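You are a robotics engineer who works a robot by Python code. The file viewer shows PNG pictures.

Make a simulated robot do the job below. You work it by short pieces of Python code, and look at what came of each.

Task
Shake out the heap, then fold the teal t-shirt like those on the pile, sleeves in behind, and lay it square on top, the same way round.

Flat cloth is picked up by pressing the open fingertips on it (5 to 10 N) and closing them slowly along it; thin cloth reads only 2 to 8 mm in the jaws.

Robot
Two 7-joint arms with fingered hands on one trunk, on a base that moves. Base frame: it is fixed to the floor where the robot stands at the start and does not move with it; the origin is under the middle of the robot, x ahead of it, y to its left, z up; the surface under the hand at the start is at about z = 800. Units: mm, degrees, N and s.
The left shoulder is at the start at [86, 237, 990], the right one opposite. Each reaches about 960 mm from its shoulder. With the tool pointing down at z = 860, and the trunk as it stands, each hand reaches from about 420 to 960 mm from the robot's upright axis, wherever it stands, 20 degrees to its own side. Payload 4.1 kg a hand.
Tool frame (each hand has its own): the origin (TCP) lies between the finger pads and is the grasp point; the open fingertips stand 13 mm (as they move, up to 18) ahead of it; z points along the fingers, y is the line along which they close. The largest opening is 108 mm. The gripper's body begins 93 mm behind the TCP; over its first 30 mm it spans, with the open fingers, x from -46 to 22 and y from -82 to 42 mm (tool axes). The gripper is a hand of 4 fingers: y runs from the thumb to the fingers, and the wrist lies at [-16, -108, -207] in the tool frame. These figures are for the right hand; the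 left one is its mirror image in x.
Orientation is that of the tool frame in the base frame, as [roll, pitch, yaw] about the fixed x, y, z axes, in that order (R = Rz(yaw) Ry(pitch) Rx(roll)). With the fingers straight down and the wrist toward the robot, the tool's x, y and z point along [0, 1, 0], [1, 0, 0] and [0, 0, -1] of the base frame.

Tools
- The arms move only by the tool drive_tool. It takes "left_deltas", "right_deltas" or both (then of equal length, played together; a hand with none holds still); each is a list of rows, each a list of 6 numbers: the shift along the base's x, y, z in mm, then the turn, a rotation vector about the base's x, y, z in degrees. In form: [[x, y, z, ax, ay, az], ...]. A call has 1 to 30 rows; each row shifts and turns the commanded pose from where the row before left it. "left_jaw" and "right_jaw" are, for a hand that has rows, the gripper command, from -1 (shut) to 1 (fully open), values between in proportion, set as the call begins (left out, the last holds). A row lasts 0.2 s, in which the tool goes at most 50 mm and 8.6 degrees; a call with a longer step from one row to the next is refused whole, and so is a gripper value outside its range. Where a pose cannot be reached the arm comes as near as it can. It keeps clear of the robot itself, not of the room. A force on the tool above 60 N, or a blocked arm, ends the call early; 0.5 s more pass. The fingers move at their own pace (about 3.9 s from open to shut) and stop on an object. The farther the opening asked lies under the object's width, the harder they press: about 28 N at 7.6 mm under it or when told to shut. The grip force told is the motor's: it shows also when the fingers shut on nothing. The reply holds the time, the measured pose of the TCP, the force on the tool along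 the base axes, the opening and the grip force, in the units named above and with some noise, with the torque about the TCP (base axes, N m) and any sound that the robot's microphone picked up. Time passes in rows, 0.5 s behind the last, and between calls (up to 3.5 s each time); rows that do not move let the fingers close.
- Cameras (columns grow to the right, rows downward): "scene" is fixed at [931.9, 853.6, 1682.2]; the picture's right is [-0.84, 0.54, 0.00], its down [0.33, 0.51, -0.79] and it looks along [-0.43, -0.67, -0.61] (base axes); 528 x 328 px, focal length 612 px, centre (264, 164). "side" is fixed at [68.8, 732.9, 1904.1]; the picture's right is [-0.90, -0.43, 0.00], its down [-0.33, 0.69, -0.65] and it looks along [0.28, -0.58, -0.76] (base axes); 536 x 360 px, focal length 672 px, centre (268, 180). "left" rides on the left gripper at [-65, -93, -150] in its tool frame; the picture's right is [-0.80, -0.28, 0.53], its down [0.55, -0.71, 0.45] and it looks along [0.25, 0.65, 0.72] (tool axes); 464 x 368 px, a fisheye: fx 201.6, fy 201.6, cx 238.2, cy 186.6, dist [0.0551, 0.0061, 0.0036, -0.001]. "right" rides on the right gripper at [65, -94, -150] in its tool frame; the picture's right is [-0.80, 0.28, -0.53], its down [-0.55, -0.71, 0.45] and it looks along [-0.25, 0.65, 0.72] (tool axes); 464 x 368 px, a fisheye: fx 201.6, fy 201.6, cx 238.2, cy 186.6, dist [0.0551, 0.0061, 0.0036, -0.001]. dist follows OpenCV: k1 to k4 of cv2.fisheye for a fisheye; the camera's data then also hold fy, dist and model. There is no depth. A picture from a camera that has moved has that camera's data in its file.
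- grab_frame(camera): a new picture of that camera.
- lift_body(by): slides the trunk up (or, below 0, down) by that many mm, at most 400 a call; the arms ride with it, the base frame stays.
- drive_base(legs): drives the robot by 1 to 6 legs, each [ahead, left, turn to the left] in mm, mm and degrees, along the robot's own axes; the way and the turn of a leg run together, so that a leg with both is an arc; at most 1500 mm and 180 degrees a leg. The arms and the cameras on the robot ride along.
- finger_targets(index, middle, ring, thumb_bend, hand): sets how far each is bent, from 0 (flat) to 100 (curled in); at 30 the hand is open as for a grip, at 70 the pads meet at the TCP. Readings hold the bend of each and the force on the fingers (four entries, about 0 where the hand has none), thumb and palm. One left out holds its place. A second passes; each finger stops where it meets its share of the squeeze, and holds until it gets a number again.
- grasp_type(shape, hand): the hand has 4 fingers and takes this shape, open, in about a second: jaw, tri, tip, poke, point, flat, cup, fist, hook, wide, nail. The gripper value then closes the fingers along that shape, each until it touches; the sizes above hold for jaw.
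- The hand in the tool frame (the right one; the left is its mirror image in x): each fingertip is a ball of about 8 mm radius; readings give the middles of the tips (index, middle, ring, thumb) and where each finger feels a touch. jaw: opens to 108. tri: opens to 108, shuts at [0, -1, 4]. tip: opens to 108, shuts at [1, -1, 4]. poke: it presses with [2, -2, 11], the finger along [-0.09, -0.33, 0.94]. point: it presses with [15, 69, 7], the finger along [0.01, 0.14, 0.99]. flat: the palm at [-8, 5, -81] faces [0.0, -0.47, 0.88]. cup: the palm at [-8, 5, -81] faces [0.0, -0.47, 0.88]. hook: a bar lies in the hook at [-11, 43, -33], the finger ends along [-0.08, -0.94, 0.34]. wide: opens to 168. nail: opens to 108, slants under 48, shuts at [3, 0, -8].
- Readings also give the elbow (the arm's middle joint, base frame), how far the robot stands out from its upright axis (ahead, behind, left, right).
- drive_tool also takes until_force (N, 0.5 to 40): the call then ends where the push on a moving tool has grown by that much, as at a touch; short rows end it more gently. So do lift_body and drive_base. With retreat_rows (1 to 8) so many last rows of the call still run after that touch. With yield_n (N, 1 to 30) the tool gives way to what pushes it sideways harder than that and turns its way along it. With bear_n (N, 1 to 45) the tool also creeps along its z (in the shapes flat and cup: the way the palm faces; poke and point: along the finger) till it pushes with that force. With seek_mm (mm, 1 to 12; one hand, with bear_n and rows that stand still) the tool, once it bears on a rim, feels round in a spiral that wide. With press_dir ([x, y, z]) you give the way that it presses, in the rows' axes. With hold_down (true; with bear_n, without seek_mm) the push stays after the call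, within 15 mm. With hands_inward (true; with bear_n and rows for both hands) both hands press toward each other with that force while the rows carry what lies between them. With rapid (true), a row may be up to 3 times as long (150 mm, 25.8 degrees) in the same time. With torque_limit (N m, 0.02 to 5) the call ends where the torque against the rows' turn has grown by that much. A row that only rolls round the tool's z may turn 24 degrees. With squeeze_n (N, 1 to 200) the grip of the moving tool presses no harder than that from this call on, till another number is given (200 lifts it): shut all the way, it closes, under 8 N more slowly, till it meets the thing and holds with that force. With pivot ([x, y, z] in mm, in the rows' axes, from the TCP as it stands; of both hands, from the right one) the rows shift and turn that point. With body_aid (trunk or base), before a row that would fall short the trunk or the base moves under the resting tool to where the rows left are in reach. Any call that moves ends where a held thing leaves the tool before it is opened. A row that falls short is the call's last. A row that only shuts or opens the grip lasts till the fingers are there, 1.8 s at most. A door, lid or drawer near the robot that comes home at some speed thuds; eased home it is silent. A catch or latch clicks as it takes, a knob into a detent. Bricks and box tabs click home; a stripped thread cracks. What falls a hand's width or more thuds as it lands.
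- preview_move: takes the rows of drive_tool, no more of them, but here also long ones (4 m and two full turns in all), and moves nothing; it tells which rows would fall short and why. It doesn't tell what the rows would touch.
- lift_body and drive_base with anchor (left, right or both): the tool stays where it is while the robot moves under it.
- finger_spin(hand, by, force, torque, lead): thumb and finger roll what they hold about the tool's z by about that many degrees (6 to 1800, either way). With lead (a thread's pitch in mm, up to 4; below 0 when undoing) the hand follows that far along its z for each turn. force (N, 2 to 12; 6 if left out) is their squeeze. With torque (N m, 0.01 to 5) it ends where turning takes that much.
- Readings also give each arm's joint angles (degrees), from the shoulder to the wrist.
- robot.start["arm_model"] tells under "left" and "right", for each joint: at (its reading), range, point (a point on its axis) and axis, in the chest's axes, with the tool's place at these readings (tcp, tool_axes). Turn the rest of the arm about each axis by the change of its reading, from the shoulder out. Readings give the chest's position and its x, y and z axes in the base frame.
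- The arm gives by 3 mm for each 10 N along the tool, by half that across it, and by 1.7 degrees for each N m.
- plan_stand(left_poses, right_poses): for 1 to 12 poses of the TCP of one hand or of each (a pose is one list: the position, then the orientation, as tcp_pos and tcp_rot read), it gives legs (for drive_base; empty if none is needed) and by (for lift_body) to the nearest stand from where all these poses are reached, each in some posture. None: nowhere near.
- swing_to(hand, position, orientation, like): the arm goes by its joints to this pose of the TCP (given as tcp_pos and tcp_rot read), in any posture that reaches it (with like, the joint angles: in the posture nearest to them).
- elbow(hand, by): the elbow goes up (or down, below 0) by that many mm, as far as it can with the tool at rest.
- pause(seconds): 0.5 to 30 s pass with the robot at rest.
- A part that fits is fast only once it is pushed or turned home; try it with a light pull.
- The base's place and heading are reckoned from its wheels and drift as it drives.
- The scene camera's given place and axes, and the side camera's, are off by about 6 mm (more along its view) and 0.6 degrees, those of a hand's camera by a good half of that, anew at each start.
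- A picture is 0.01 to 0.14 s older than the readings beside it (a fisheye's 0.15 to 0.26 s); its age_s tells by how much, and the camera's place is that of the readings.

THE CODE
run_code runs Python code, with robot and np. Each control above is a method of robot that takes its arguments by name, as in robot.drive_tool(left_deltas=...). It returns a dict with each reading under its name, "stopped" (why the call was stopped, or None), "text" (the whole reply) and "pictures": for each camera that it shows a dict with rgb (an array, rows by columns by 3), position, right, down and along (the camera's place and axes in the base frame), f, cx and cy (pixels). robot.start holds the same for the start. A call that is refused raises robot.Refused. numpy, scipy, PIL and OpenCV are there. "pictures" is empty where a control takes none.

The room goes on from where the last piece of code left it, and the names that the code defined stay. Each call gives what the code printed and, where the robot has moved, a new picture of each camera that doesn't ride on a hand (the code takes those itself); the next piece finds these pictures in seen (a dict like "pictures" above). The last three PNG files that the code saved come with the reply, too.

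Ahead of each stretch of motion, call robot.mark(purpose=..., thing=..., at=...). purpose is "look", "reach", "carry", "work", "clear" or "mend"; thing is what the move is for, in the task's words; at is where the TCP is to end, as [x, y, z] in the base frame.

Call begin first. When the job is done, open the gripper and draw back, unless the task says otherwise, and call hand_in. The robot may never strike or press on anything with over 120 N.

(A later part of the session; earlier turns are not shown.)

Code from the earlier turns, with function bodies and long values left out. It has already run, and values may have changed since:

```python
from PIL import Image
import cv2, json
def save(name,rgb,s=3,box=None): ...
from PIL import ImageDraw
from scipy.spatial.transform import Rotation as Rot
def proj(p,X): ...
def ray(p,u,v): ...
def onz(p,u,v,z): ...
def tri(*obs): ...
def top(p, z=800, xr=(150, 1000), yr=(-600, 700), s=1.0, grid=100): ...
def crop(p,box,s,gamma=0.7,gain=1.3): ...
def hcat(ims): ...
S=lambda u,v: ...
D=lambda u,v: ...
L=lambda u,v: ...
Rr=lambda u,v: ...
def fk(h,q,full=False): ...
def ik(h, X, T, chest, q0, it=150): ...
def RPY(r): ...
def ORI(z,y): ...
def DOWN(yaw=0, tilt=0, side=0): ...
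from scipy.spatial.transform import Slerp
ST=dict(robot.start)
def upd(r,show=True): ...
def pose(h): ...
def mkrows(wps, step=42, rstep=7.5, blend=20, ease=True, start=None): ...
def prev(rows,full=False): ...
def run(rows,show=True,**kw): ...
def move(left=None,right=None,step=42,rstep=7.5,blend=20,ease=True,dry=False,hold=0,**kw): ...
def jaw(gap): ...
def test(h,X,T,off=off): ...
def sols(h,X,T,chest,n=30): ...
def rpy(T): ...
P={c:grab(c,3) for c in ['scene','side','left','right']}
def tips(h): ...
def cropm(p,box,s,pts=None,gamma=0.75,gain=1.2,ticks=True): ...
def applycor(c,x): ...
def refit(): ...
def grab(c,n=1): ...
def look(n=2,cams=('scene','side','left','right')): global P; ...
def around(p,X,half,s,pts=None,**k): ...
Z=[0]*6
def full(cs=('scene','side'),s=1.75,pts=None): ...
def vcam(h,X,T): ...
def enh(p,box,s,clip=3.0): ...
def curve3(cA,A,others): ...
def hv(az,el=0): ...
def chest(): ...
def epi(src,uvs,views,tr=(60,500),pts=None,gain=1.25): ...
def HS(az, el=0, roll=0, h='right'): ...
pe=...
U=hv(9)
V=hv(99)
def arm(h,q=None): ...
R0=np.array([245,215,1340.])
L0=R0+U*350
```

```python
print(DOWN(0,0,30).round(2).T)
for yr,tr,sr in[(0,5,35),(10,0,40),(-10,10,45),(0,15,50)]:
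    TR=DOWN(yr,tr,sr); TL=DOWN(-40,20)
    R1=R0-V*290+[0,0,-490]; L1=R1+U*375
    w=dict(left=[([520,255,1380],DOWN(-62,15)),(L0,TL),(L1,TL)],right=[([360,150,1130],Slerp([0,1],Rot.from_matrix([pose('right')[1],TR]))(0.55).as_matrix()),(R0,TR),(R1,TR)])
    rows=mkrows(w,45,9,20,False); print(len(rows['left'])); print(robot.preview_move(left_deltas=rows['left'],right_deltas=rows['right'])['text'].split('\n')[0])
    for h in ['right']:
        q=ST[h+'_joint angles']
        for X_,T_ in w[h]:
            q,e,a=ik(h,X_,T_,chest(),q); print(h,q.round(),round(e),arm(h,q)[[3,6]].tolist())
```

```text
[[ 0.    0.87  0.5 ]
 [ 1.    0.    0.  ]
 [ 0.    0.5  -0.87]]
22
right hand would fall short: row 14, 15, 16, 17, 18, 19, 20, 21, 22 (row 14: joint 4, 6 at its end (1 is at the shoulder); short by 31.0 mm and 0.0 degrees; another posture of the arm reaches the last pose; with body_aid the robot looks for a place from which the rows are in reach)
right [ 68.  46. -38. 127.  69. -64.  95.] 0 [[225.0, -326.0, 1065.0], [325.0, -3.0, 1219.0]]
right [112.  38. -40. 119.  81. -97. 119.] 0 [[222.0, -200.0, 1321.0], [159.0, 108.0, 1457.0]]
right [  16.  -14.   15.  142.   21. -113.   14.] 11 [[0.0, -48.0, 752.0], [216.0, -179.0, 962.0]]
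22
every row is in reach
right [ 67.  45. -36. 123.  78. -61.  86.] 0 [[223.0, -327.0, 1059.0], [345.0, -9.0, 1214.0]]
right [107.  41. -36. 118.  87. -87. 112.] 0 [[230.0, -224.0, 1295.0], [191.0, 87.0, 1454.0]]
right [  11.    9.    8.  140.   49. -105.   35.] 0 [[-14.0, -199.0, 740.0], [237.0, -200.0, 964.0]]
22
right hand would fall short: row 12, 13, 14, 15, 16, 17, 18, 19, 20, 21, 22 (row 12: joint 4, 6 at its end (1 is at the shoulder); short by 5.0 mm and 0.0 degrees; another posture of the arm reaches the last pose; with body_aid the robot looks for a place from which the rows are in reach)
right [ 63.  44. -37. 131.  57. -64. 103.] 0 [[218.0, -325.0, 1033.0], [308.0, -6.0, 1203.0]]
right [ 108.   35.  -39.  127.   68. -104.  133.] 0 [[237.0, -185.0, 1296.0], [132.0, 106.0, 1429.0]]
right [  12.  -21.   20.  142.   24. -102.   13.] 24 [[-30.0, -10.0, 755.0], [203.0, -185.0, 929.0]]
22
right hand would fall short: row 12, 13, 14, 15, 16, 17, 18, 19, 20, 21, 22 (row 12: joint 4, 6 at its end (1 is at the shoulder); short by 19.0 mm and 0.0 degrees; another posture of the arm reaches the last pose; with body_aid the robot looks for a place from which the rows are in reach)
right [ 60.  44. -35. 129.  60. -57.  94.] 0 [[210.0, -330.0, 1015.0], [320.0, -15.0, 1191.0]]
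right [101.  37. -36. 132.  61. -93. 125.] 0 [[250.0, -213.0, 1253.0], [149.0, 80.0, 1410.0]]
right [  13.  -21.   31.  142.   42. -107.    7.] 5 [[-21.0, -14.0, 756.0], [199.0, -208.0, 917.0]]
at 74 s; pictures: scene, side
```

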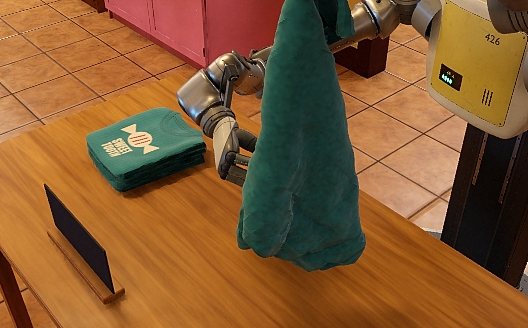

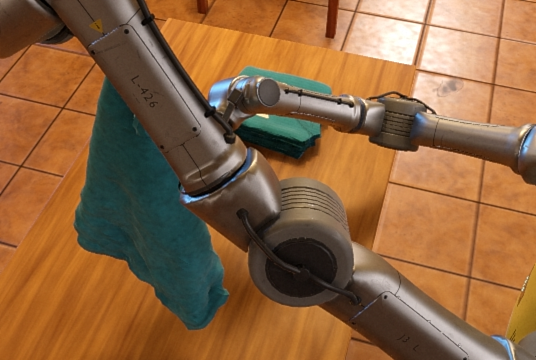

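```python
TR=DOWN(14,-5,35); TL=DOWN(-42,18)
R0=np.array([245,205,1345.]); L0=R0+U*352
robot.mark(purpose='work',thing='the t-shirt: spread it between the hands and shake it out',at=R0.tolist())
w=dict(left=[([520,250,1385],DOWN(-62,15)),(L0,TL)],right=[([365,140,1125],Slerp([0,1],Rot.from_matrix([pose('right')[1],TR]))(0.55).as_matrix()),(R0,TR)])
rows=mkrows(w,32,6,30)
r=prev(rows)
if 'every row' in r['text']:
    run(rows)
    upd(robot.pause(seconds=1.0))
    look(3)
    save('a.png',full(),1)
    save('b.png',full(('left','right'),2),1)
```

```text
preview: every row is in reach
left fingertips at the last pose, as now bent (base frame): [[588.0, 248.0, 1340.0], [600.0, 265.0, 1339.0], [605.0, 282.0, 1344.0], [585.0, 262.0, 1338.0]]
right fingertips at the last pose, as now bent (base frame): [[242.0, 214.0, 1347.0], [246.0, 202.0, 1335.0], [250.0, 183.0, 1329.0], [233.0, 205.0, 1343.0]]
t 78.7 stopped: None
  left [591.1, 259.2, 1343.4] [161.6, -0.2, 48.0] F [0.6, -0.1, 0.9] gap 0.0 grip 27.7 ff [0.0, 0.0, 0.1, 0.0, 0.0, 0.0] q [100.0, 38.0, -21.0, 55.0, 73.0, -88.0, -5.0]
  right [245.1, 204.9, 1345.2] [-173.7, -34.9, 100.3] F [1.1, -0.5, 0.3] gap 0.0 grip 28.0 ff [0.0, 0.0, 0.1, 0.1, 0.0, 0.1] q [109.0, 40.0, -35.0, 111.0, 96.0, -91.0, 104.0]
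  > left joints allow a turn about the tool's z of: [20.0, -100.0]
  > right joints allow a turn about the tool's z of: [100.0, -170.0]
t 79.7 stopped: None
  left [591.1, 258.8, 1343.4] [161.6, -0.2, 48.0] F [0.7, -0.2, 1.0] gap 0.0 grip 27.7 ff [0.1, 0.0, 0.0, 0.0, 0.0, 0.0] q [100.0, 38.0, -21.0, 55.0, 73.0, -88.0, -5.0]
  right [245.3, 204.8, 1345.1] [-173.7, -34.9, 100.3] F [1.1, -0.2, 0.2] gap 0.0 grip 28.1 ff [0.0, 0.0, 0.0, 0.0, 0.1, 0.1] q [109.0, 40.0, -35.0, 111.0, 96.0, -91.0, 104.0]
at 80 s; pictures: scene, side, a.png, b.png
```

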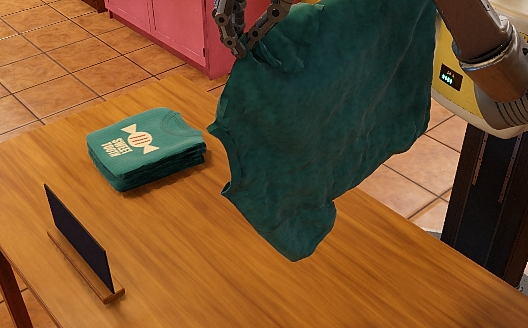

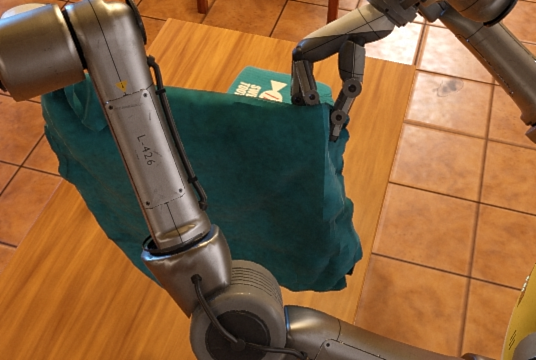

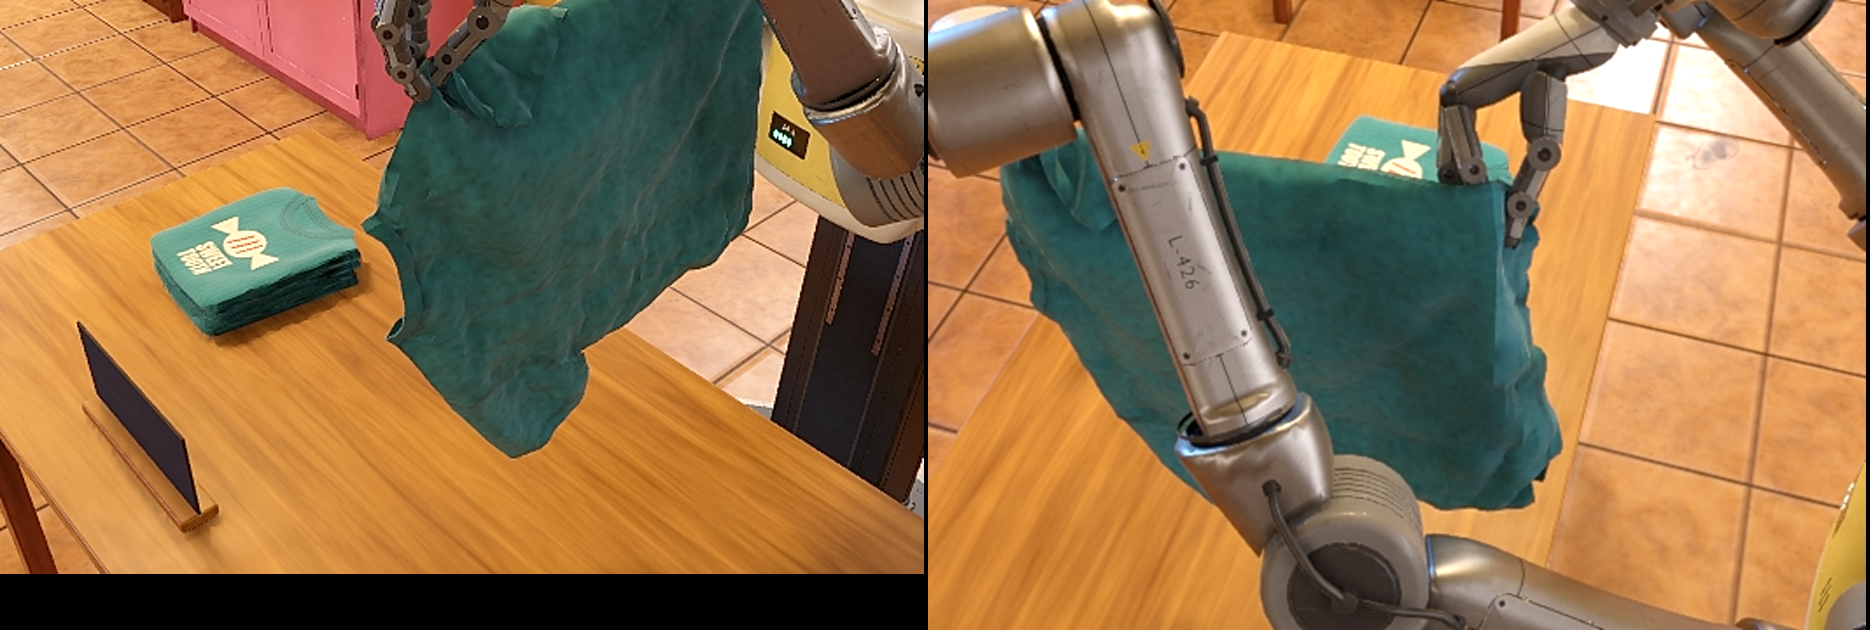

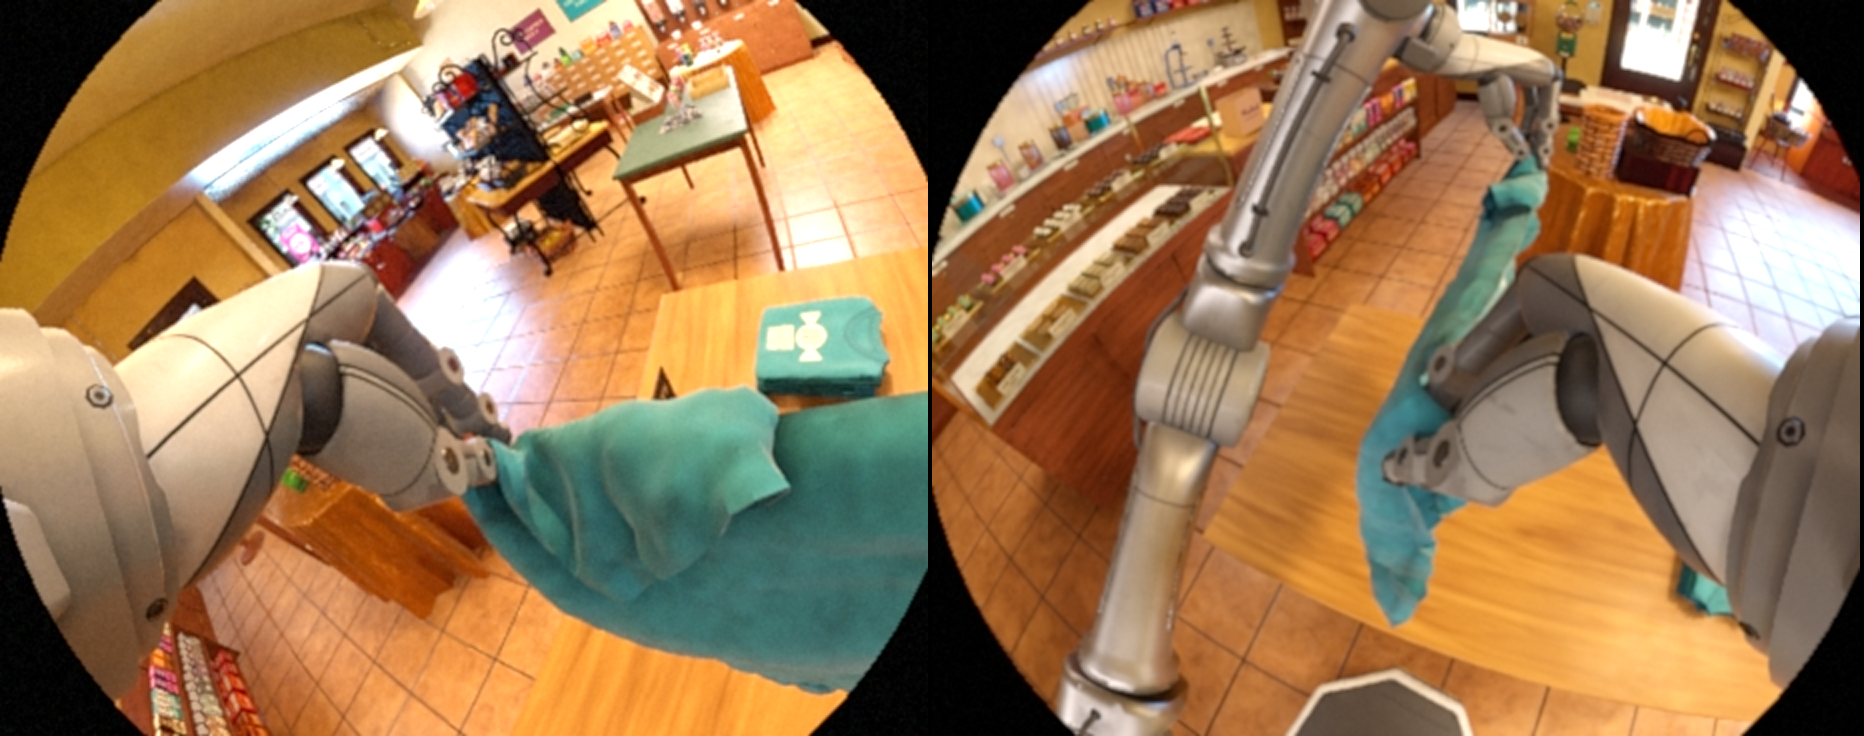

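```python
def plane(p,O,A,B,ar,br,s=1.5,grid=50,gain=1.4):
    a=np.arange(ar[0],ar[1],np.sign(ar[1]-ar[0])/s); b=np.arange(br[0],br[1],np.sign(br[1]-br[0])/s)
    AA,BB=np.meshgrid(a,b); W=O+AA[...,None]*A+BB[...,None]*B
    uv=proj(p,W).astype(np.float32)
    im=cv2.remap(p.get('rgbf',np.asarray(p['rgb'])).astype(np.float32),uv[...,0]-0.5,uv[...,1]-0.5,cv2.INTER_CUBIC)
    im=Image.fromarray((((im/255*gain).clip(0,1))**0.8*255).astype(np.uint8)); d=ImageDraw.Draw(im,'RGBA')
    if grid:
        for x in range(int(np.ceil(min(ar)/grid)*grid),int(max(ar)),grid):
            u=abs(x-ar[0])*s; d.line([(u,0),(u,im.height)],fill=(255,255,255,55)); d.text((u+2,2),str(x),fill='yellow')
        for y in range(int(np.ceil(min(br)/grid)*grid),int(max(br)),grid):
            v=abs(y-br[0])*s; d.line([(0,v),(im.width,v)],fill=(255,255,255,55)); d.text((2,v),str(y),fill='yellow')
    return np.array(im)
look(4)
O=pose('right')[0]*[1,1,0]
save('a.png',hcat([plane(P[c],O,U,np.array([0,0,1.]),(470,-80),(1400,820),1.6) for c in('scene','side')]),1)
```

```text
at 80 s; pictures: a.png
```

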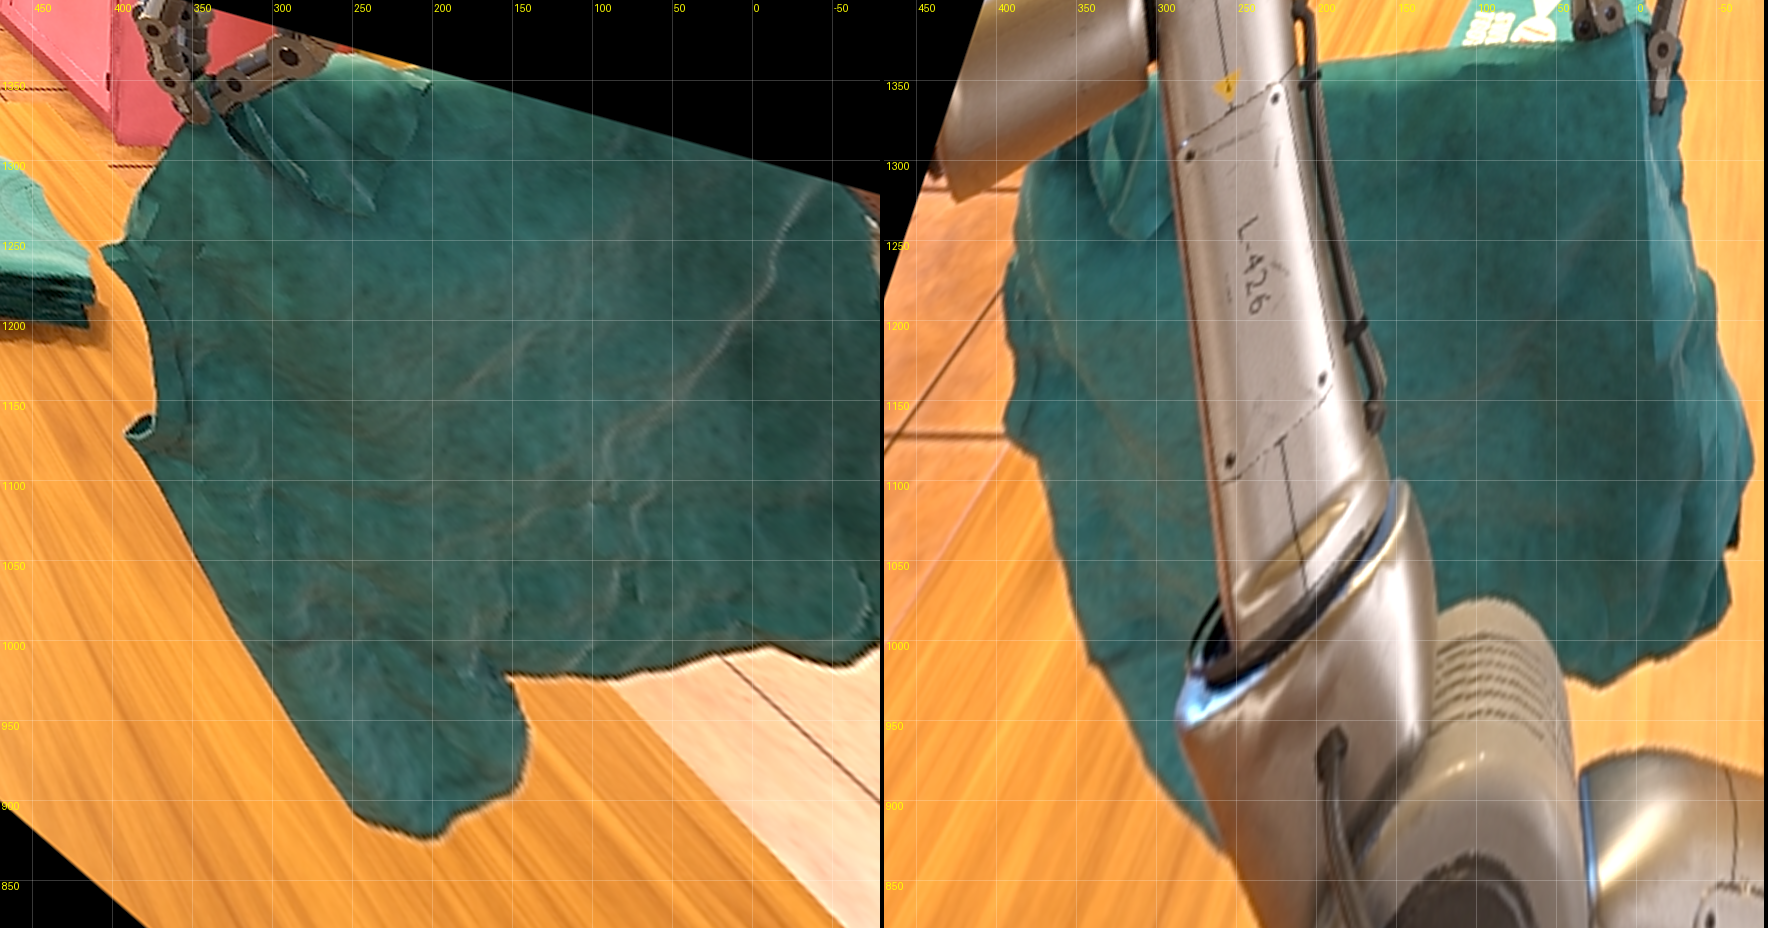

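```python
s=(U*12).tolist()
up=lambda z:[0,0,z,0,0,0]
rowsR=[up(45),Z,up(-80),Z,up(80),Z,up(-80),Z,up(35),Z,Z,Z,Z]
rowsL=[list(r) for r in rowsR]; rowsL[-4]=[*s,0,0,0]
r=robot.preview_move(left_deltas=rowsL,right_deltas=rowsR); print(r['text'].split('\n')[0])
r=upd(robot.drive_tool(left_deltas=rowsL,right_deltas=rowsR,rapid=True))
look(3)
O=pose('right')[0]*[1,1,0]
save('a.png',hcat([plane(P[c],O,U,np.array([0,0,1.]),(470,-100),(1400,820),1.6) for c in('scene','side')]),1)
save('b.png',full(('left','right'),2),1)
```

```text
every row is in reach
t 83.3 stopped: None
  left [603.2, 260.6, 1343.1] [161.6, -0.1, 47.9] F [0.0, 0.4, -1.0] gap 0.0 grip 28.0 ff [0.0, 0.0, 0.0, 0.0, 0.0, 0.1] q [102.0, 36.0, -22.0, 50.0, 72.0, -87.0, -8.0]
  right [245.1, 204.7, 1344.2] [-173.7, -34.9, 100.3] F [2.1, 0.6, -1.7] gap 0.0 grip 27.8 ff [0.0, 0.1, 0.0, 0.1, 0.0, 0.0] q [109.0, 41.0, -35.0, 112.0, 96.0, -91.0, 104.0]
  > left joints allow a turn about the tool's z of: [10.0, -90.0]
  > right joints allow a turn about the tool's z of: [100.0, -170.0]
at 83 s; pictures: scene, side, a.png, b.png
```

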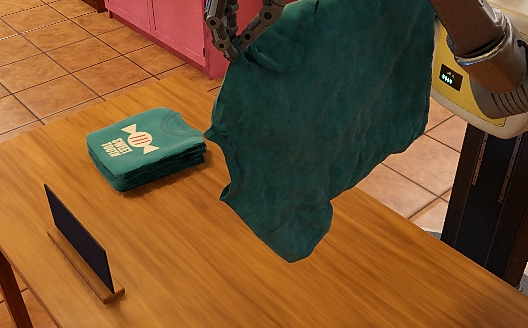

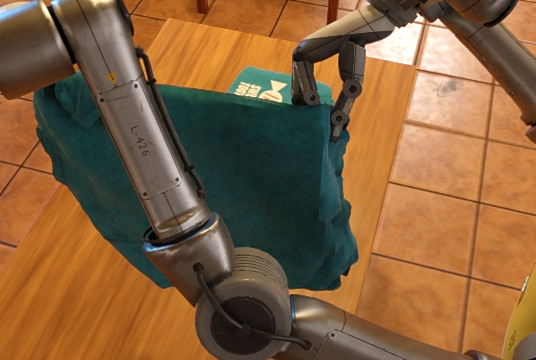

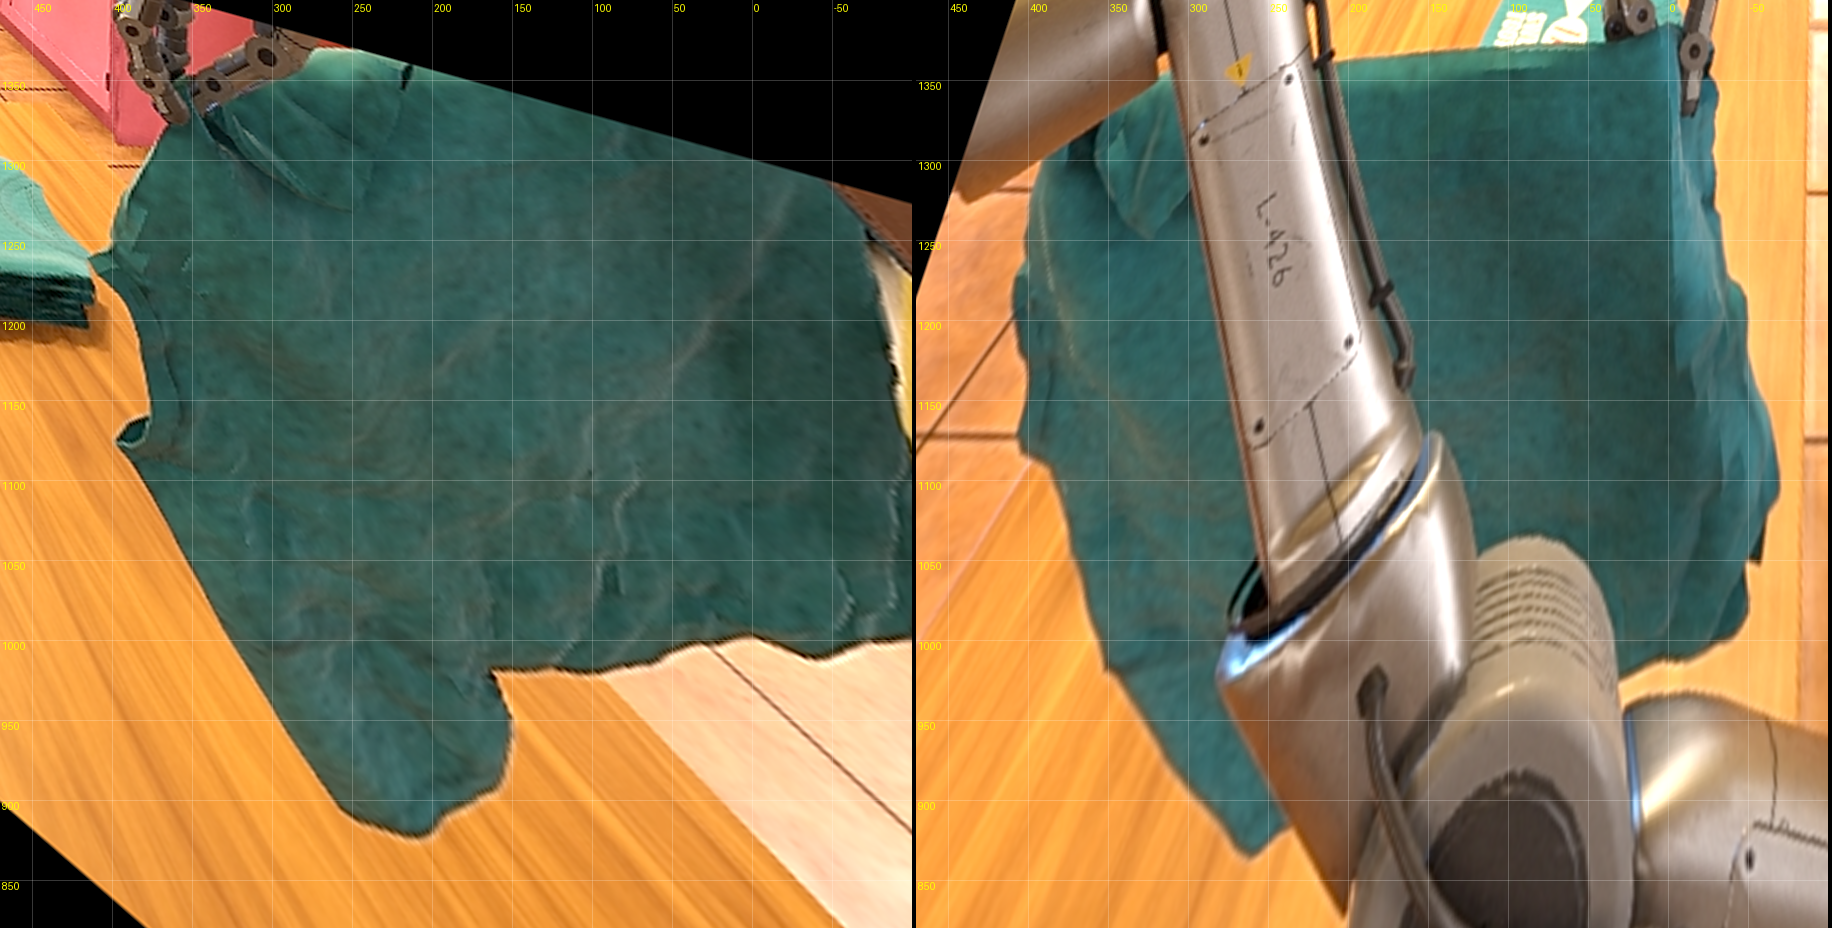

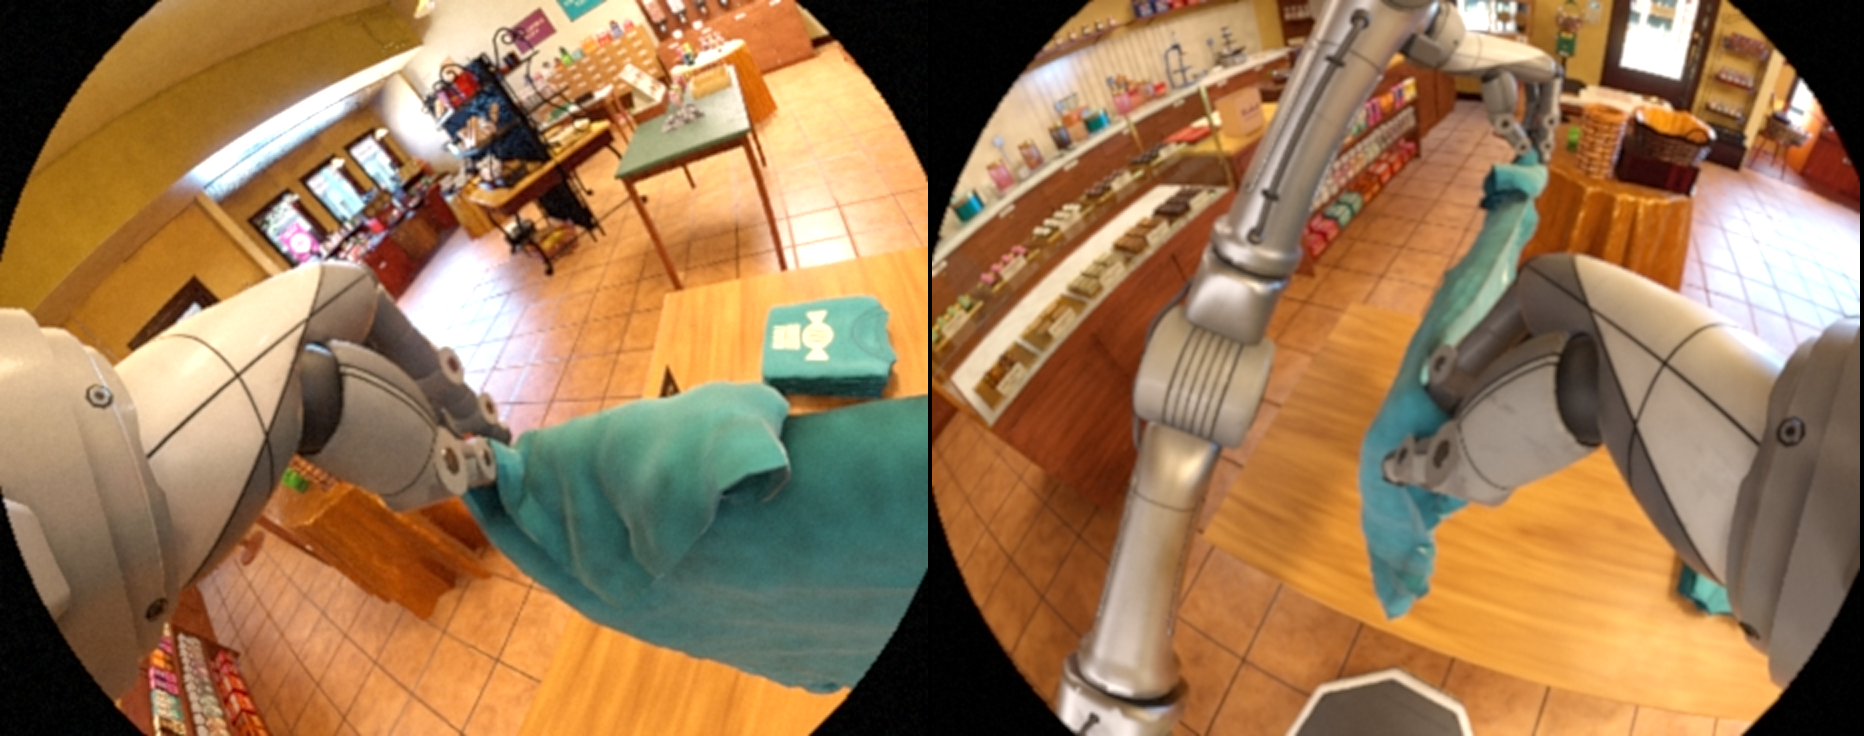

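```python
def edge_x(y): return 196-0.16*y
for uv in[(76,225),(130,180),(181,135)]: print('counter foot',onz(P['right'],*uv,0).round())
BASE=np.array([-275,140,0.]); cur=np.array([*ST['robot x, y, heading'][:2],0]); off=BASE-cur; print(off)
dL=hv(6)*360
def Rp(y,z,ins=15): return np.array([edge_x(y)+ins,y,z])
TL2=DOWN(-35,25)
for y0 in(390,360):
  Rs=[Rp(y0,1310),Rp(y0-25,1255),Rp(-55,865),Rp(-95,830)]
  w=dict(right=[(x-off,TR) for x in Rs],left=[(x+dL-off,T) for x,T in zip(Rs,[TL,TL,TL2,TL2])])
  rows=mkrows(w,35,9,20,False); print(len(rows['left'])); print(robot.preview_move(left_deltas=rows['left'],right_deltas=rows['right'])['text'].split('\n')[:2])
  for h in w:
    q=ST[h+'_joint angles']
    for X_,T_ in w[h]:
        q,e,a=ik(h,X_,T_,chest(),q); print(h,(X_+off).round(),q.round(),round(e),(arm(h,q)[[3,6]]+off).round().tolist())
```

```text
counter foot [ -82. 2066.    0.]
counter foot [ 679. 1924.    0.]
counter foot [1546. 1892.    0.]
[-74.5  40.4   0. ]
25
['every row is in reach', 'left fingertips at the last pose, as now bent (base frame): [[657.0, -109.0, 827.0], [667.0, -91.0, 825.0], [669.0, -73.0, 829.0], [653.0, -95.0, 824.0]]']
right [ 149.  390. 1310.] [115.  24. -45. 103.  85. -85. 111.] 0 [[154.0, -58.0, 1318.0], [112.0, 271.0, 1440.0]]
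right [ 153.  365. 1255.] [109.  27. -47. 113.  81. -84. 115.] 0 [[172.0, -89.0, 1282.0], [116.0, 245.0, 1385.0]]
right [220. -55. 865.] [  16.   23.    5.  138.   59. -105.   42.] 0 [[-60.0, -244.0, 774.0], [184.0, -174.0, 995.0]]
right [226. -95. 830.] [  11.   24.    9.  132.   61. -101.   33.] 0 [[-88.0, -257.0, 770.0], [190.0, -214.0, 960.0]]
left [ 507.  428. 1310.] [ 93.  47. -16.  56.  77. -92. -15.] 0 [[154.0, 531.0, 1228.0], [426.0, 521.0, 1442.0]]
left [ 511.  403. 1255.] [ 84.  46. -15.  68.  76. -89.  -9.] 0 [[158.0, 545.0, 1172.0], [430.0, 496.0, 1387.0]]
left [578. -17. 865.] [ 65.   1. -40.  53.  25. -39.  21.] 0 [[156.0, 290.0, 956.0], [474.0, 74.0, 981.0]]
left [584. -57. 830.] [ 70.  -7. -41.  34.  26. -29.  20.] 0 [[148.0, 234.0, 978.0], [482.0, 34.0, 946.0]]
23
['every row is in reach', 'left fingertips at the last pose, as now bent (base frame): [[658.0, -109.0, 828.0], [668.0, -90.0, 827.0], [670.0, -72.0, 831.0], [653.0, -95.0, 825.0]]']
right [ 153.  360. 1310.] [113.  27. -44. 107.  86. -86. 111.] 0 [[158.0, -85.0, 1312.0], [118.0, 241.0, 1440.0]]
right [ 157.  335. 1255.] [107.  31. -46. 117.  83. -84. 114.] 0 [[174.0, -117.0, 1276.0], [122.0, 215.0, 1385.0]]
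right [220. -55. 865.] [  15.   24.    5.  138.   60. -104.   42.] 0 [[-62.0, -250.0, 776.0], [184.0, -174.0, 995.0]]
right [226. -95. 830.] [  11.   25.    8.  132.   61. -100.   34.] 0 [[-90.0, -263.0, 772.0], [190.0, -214.0, 960.0]]
left [ 511.  398. 1310.] [ 93.  45. -17.  57.  76. -91. -12.] 0 [[160.0, 519.0, 1226.0], [432.0, 491.0, 1442.0]]
left [ 515.  373. 1255.] [ 85.  44. -16.  69.  75. -88.  -7.] 0 [[166.0, 530.0, 1171.0], [436.0, 466.0, 1387.0]]
left [578. -17. 865.] [ 65.   1. -40.  53.  25. -39.  21.] 0 [[156.0, 291.0, 956.0], [474.0, 74.0, 981.0]]
left [584. -57. 830.] [ 70.  -7. -42.  34.  27. -29.  21.] 0 [[148.0, 235.0, 978.0], [482.0, 34.0, 946.0]]
at 84 s; pictures: scene, side
```

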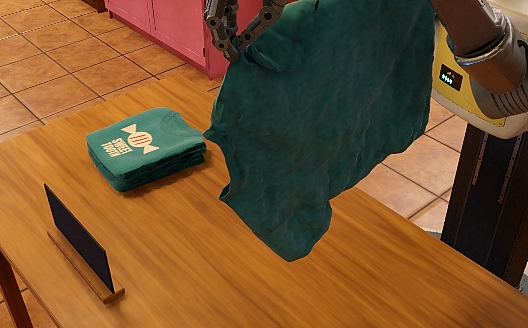

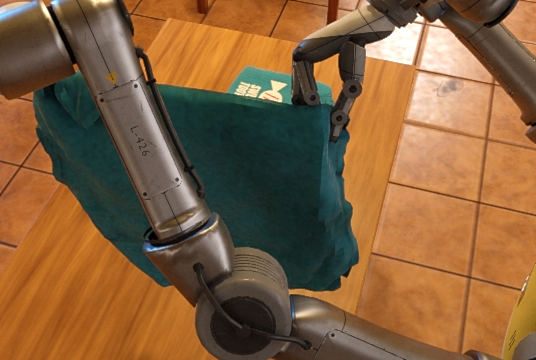

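```python
robot.mark(purpose='carry',thing='the t-shirt, to lay it face down on the table',at=[226,-95,830])
upd(robot.drive_base(legs=[[-75,40,0]]))
print(ST['robot x, y, heading'])
Rs=Rp(395,1305)
move(right=[(Rs,TR)],left=[(Rs+dL,TL)],step=22,hold=5)
look(2)
save('a.png',full(('left','right'),2),1)
```

```text
t 86.1 stopped: None
  left [528.3, 301.0, 1342.8] [161.6, -0.1, 47.9] F [0.2, 0.9, -0.1] gap 0.0 grip 28.2 ff [0.0, 0.0, 0.0, 0.0, 0.1, 0.0] q [102.0, 36.0, -22.0, 49.0, 72.0, -87.0, -9.0]
  right [170.0, 245.0, 1344.5] [-173.7, -34.8, 100.2] F [1.9, 0.5, 0.3] gap 0.0 grip 28.2 ff [0.0, 0.0, 0.1, 0.0, 0.1, 0.1] q [109.0, 41.0, -35.0, 111.0, 96.0, -91.0, 104.0]
[-271.7, 138.7, 0.4]
t 89.4 stopped: None
  left [505.6, 433.2, 1305.5] [162.0, 0.1, 47.9] F [-0.3, -1.8, -0.2] gap 0.0 grip 27.7 ff [0.0, 0.0, 0.0, 0.0, 0.0, 0.0] q [93.0, 47.0, -15.0, 57.0, 77.0, -93.0, -14.0]
  right [147.5, 394.7, 1305.0] [-173.7, -34.8, 100.2] F [2.1, 0.5, -1.5] gap 0.0 grip 27.9 ff [0.0, 0.0, 0.1, 0.1, 0.0, 0.1] q [115.0, 24.0, -45.0, 104.0, 84.0, -86.0, 112.0]
  > left joints allow a turn about the tool's z of: [20.0, -110.0]
  > right joints allow a turn about the tool's z of: [70.0, -170.0]
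at 90 s; pictures: scene, side, a.png
```

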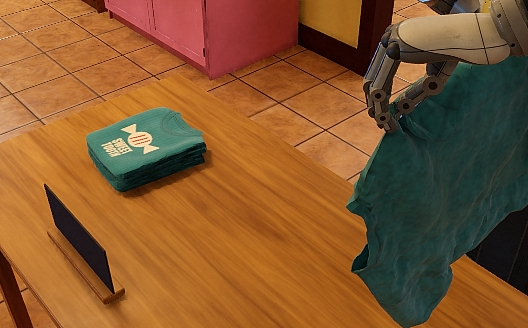

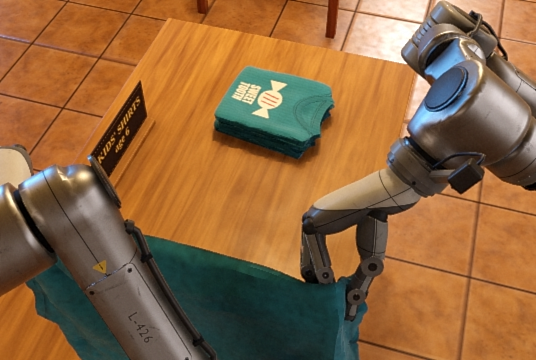

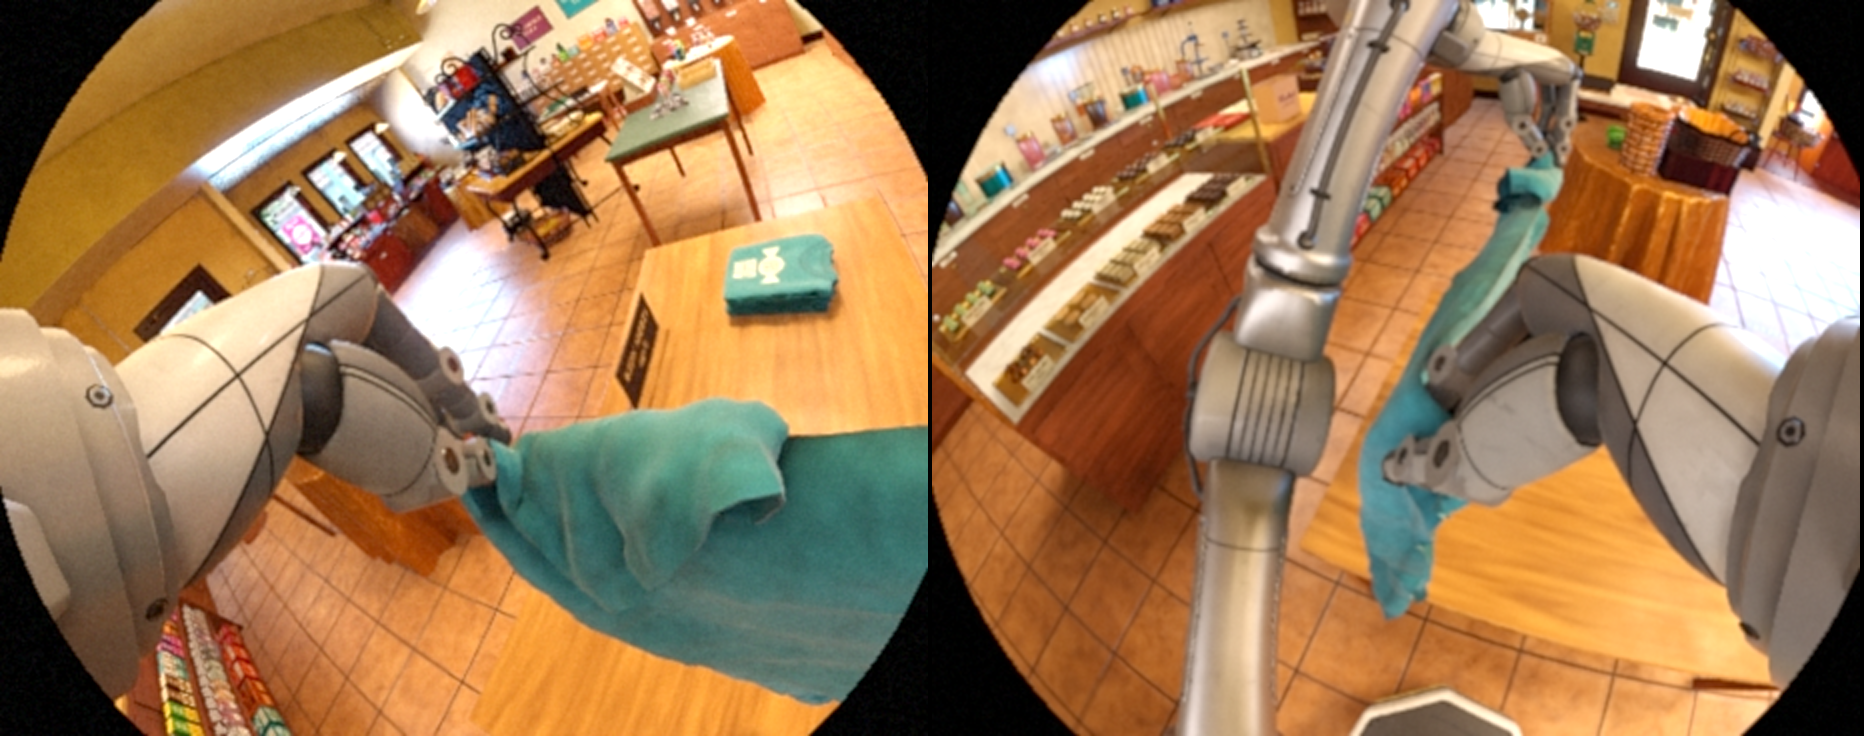

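```python
def mix(A,B,t): return Slerp([0,1],Rot.from_matrix([A,B]))(t).as_matrix()
Rs=[Rp(375,1262),Rp(140,1055)]
move(right=[(x,TR) for x in Rs],left=[(Rs[0]+dL,TL),(Rs[1]+dL,mix(TL,TL2,0.5))],step=22)
look(3)
save('a.png',full(),1)
save('b.png',full(('left','right'),2),1)
```

```text
t 96.0 stopped: None
  left [546.7, 178.1, 1055.4] [158.4, -0.1, 51.4] F [-0.1, -1.1, 0.9] gap 0.0 grip 28.0 ff [0.0, 0.1, 0.0, 0.0, 0.1, 0.0] q [68.0, 27.0, -28.0, 84.0, 50.0, -68.0, 12.0]
  right [189.0, 140.4, 1054.8] [-173.5, -34.8, 100.5] F [2.2, 0.1, 0.1] gap 0.0 grip 28.0 ff [0.1, 0.0, 0.0, 0.1, 0.0, 0.0] q [53.0, 20.0, -17.0, 144.0, 63.0, -116.0, 90.0]
  > left joints allow a turn about the tool's z of: [60.0, -130.0]
  > right joints allow a turn about the tool's z of: [130.0, -260.0]
at 96 s; pictures: scene, side, a.png, b.png
```

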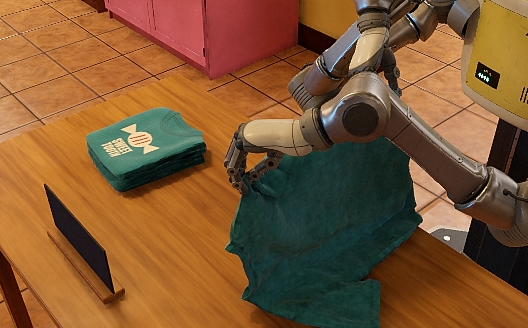

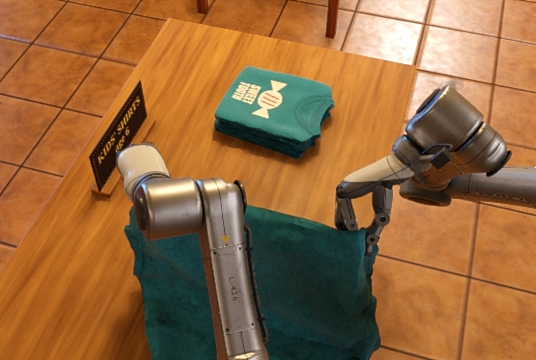

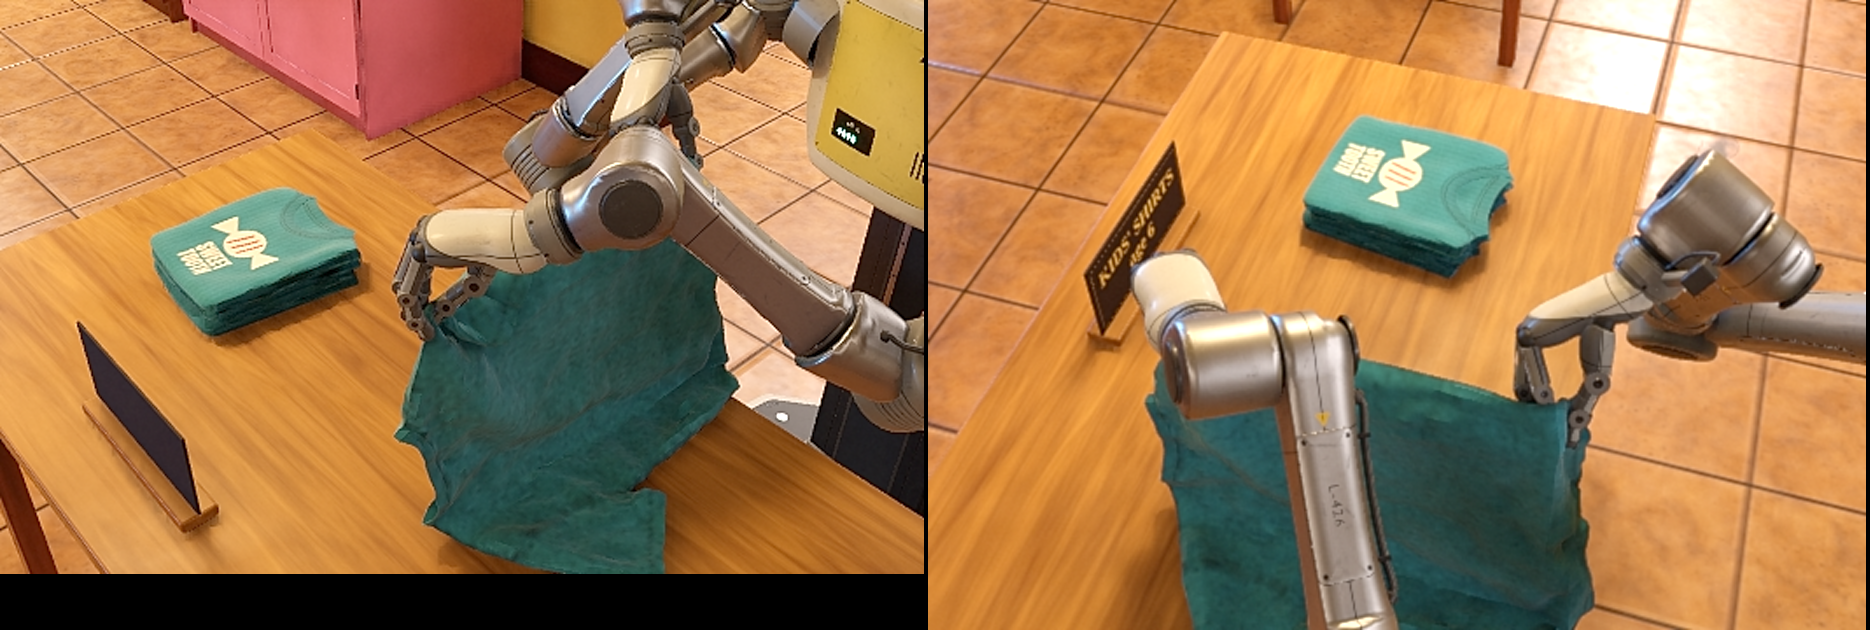

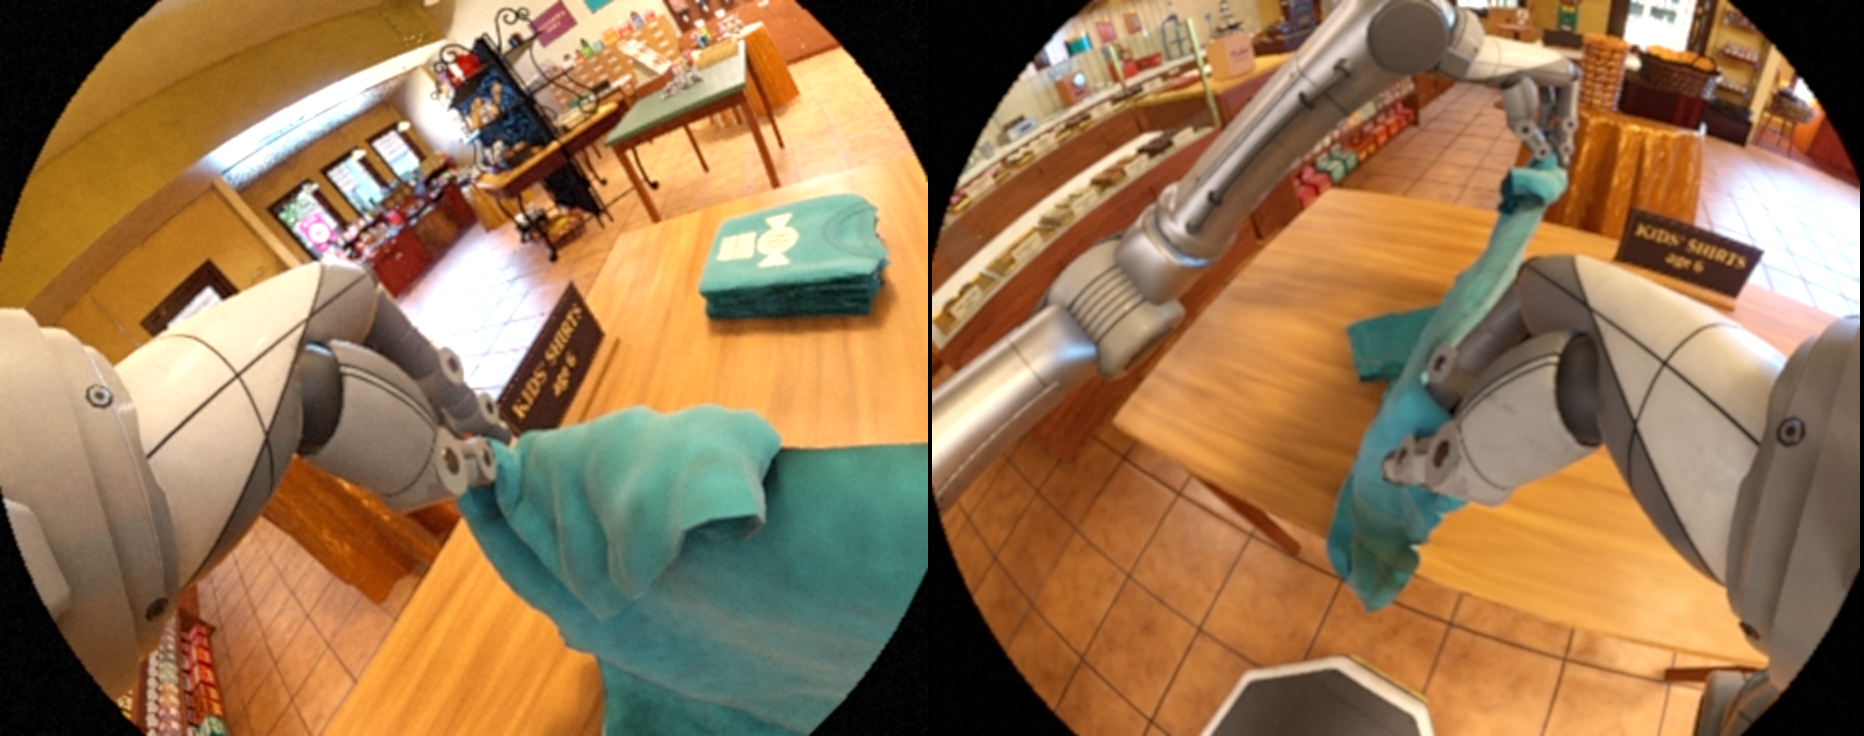

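```python
TR2=DOWN(20,-10,35)
for Tr in(TR,TR2):
    Rs=[Rp(-55,875),Rp(-100,835)]
    move(right=[(x,Tr) for x in Rs],left=[(x+dL,TL2) for x in Rs],step=22,dry=True)
save('a.png',hcat([top(P[c],800,(50,700),(-50,500),1.3,50) for c in('scene','right')]),1)
```

```text
17 rows
preview: right hand would fall short: row 2, 3, 5 (row 2: joint 4, 6 at its end (1 is at the shoulder); short by 21.0 mm and 0.0 degrees; another posture of the arm reaches the last pose; with body_aid the robot looks for a place from which the rows are in reach)
left fingertips at the last pose, as now bent (base frame): [[584.0, -75.0, 832.0], [593.0, -56.0, 830.0], [596.0, -38.0, 834.0], [579.0, -61.0, 828.0]]
right fingertips at the last pose, as now bent (base frame): [[225.0, -91.0, 837.0], [229.0, -104.0, 826.0], [232.0, -122.0, 819.0], [216.0, -100.0, 833.0]]
17 rows
preview: right hand would fall short: row 2 (row 2: joint 4, 6 at its end (1 is at the shoulder); short by 11.0 mm and 0.0 degrees; another posture of the arm reaches the last pose; with body_aid the robot looks for a place from which the rows are in reach)
left fingertips at the last pose, as now bent (base frame): [[584.0, -75.0, 832.0], [593.0, -56.0, 830.0], [596.0, -38.0, 834.0], [579.0, -61.0, 828.0]]
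right fingertips at the last pose, as now bent (base frame): [[224.0, -91.0, 837.0], [228.0, -104.0, 826.0], [233.0, -122.0, 819.0], [216.0, -101.0, 834.0]]
at 96 s; pictures: scene, side, a.png
```

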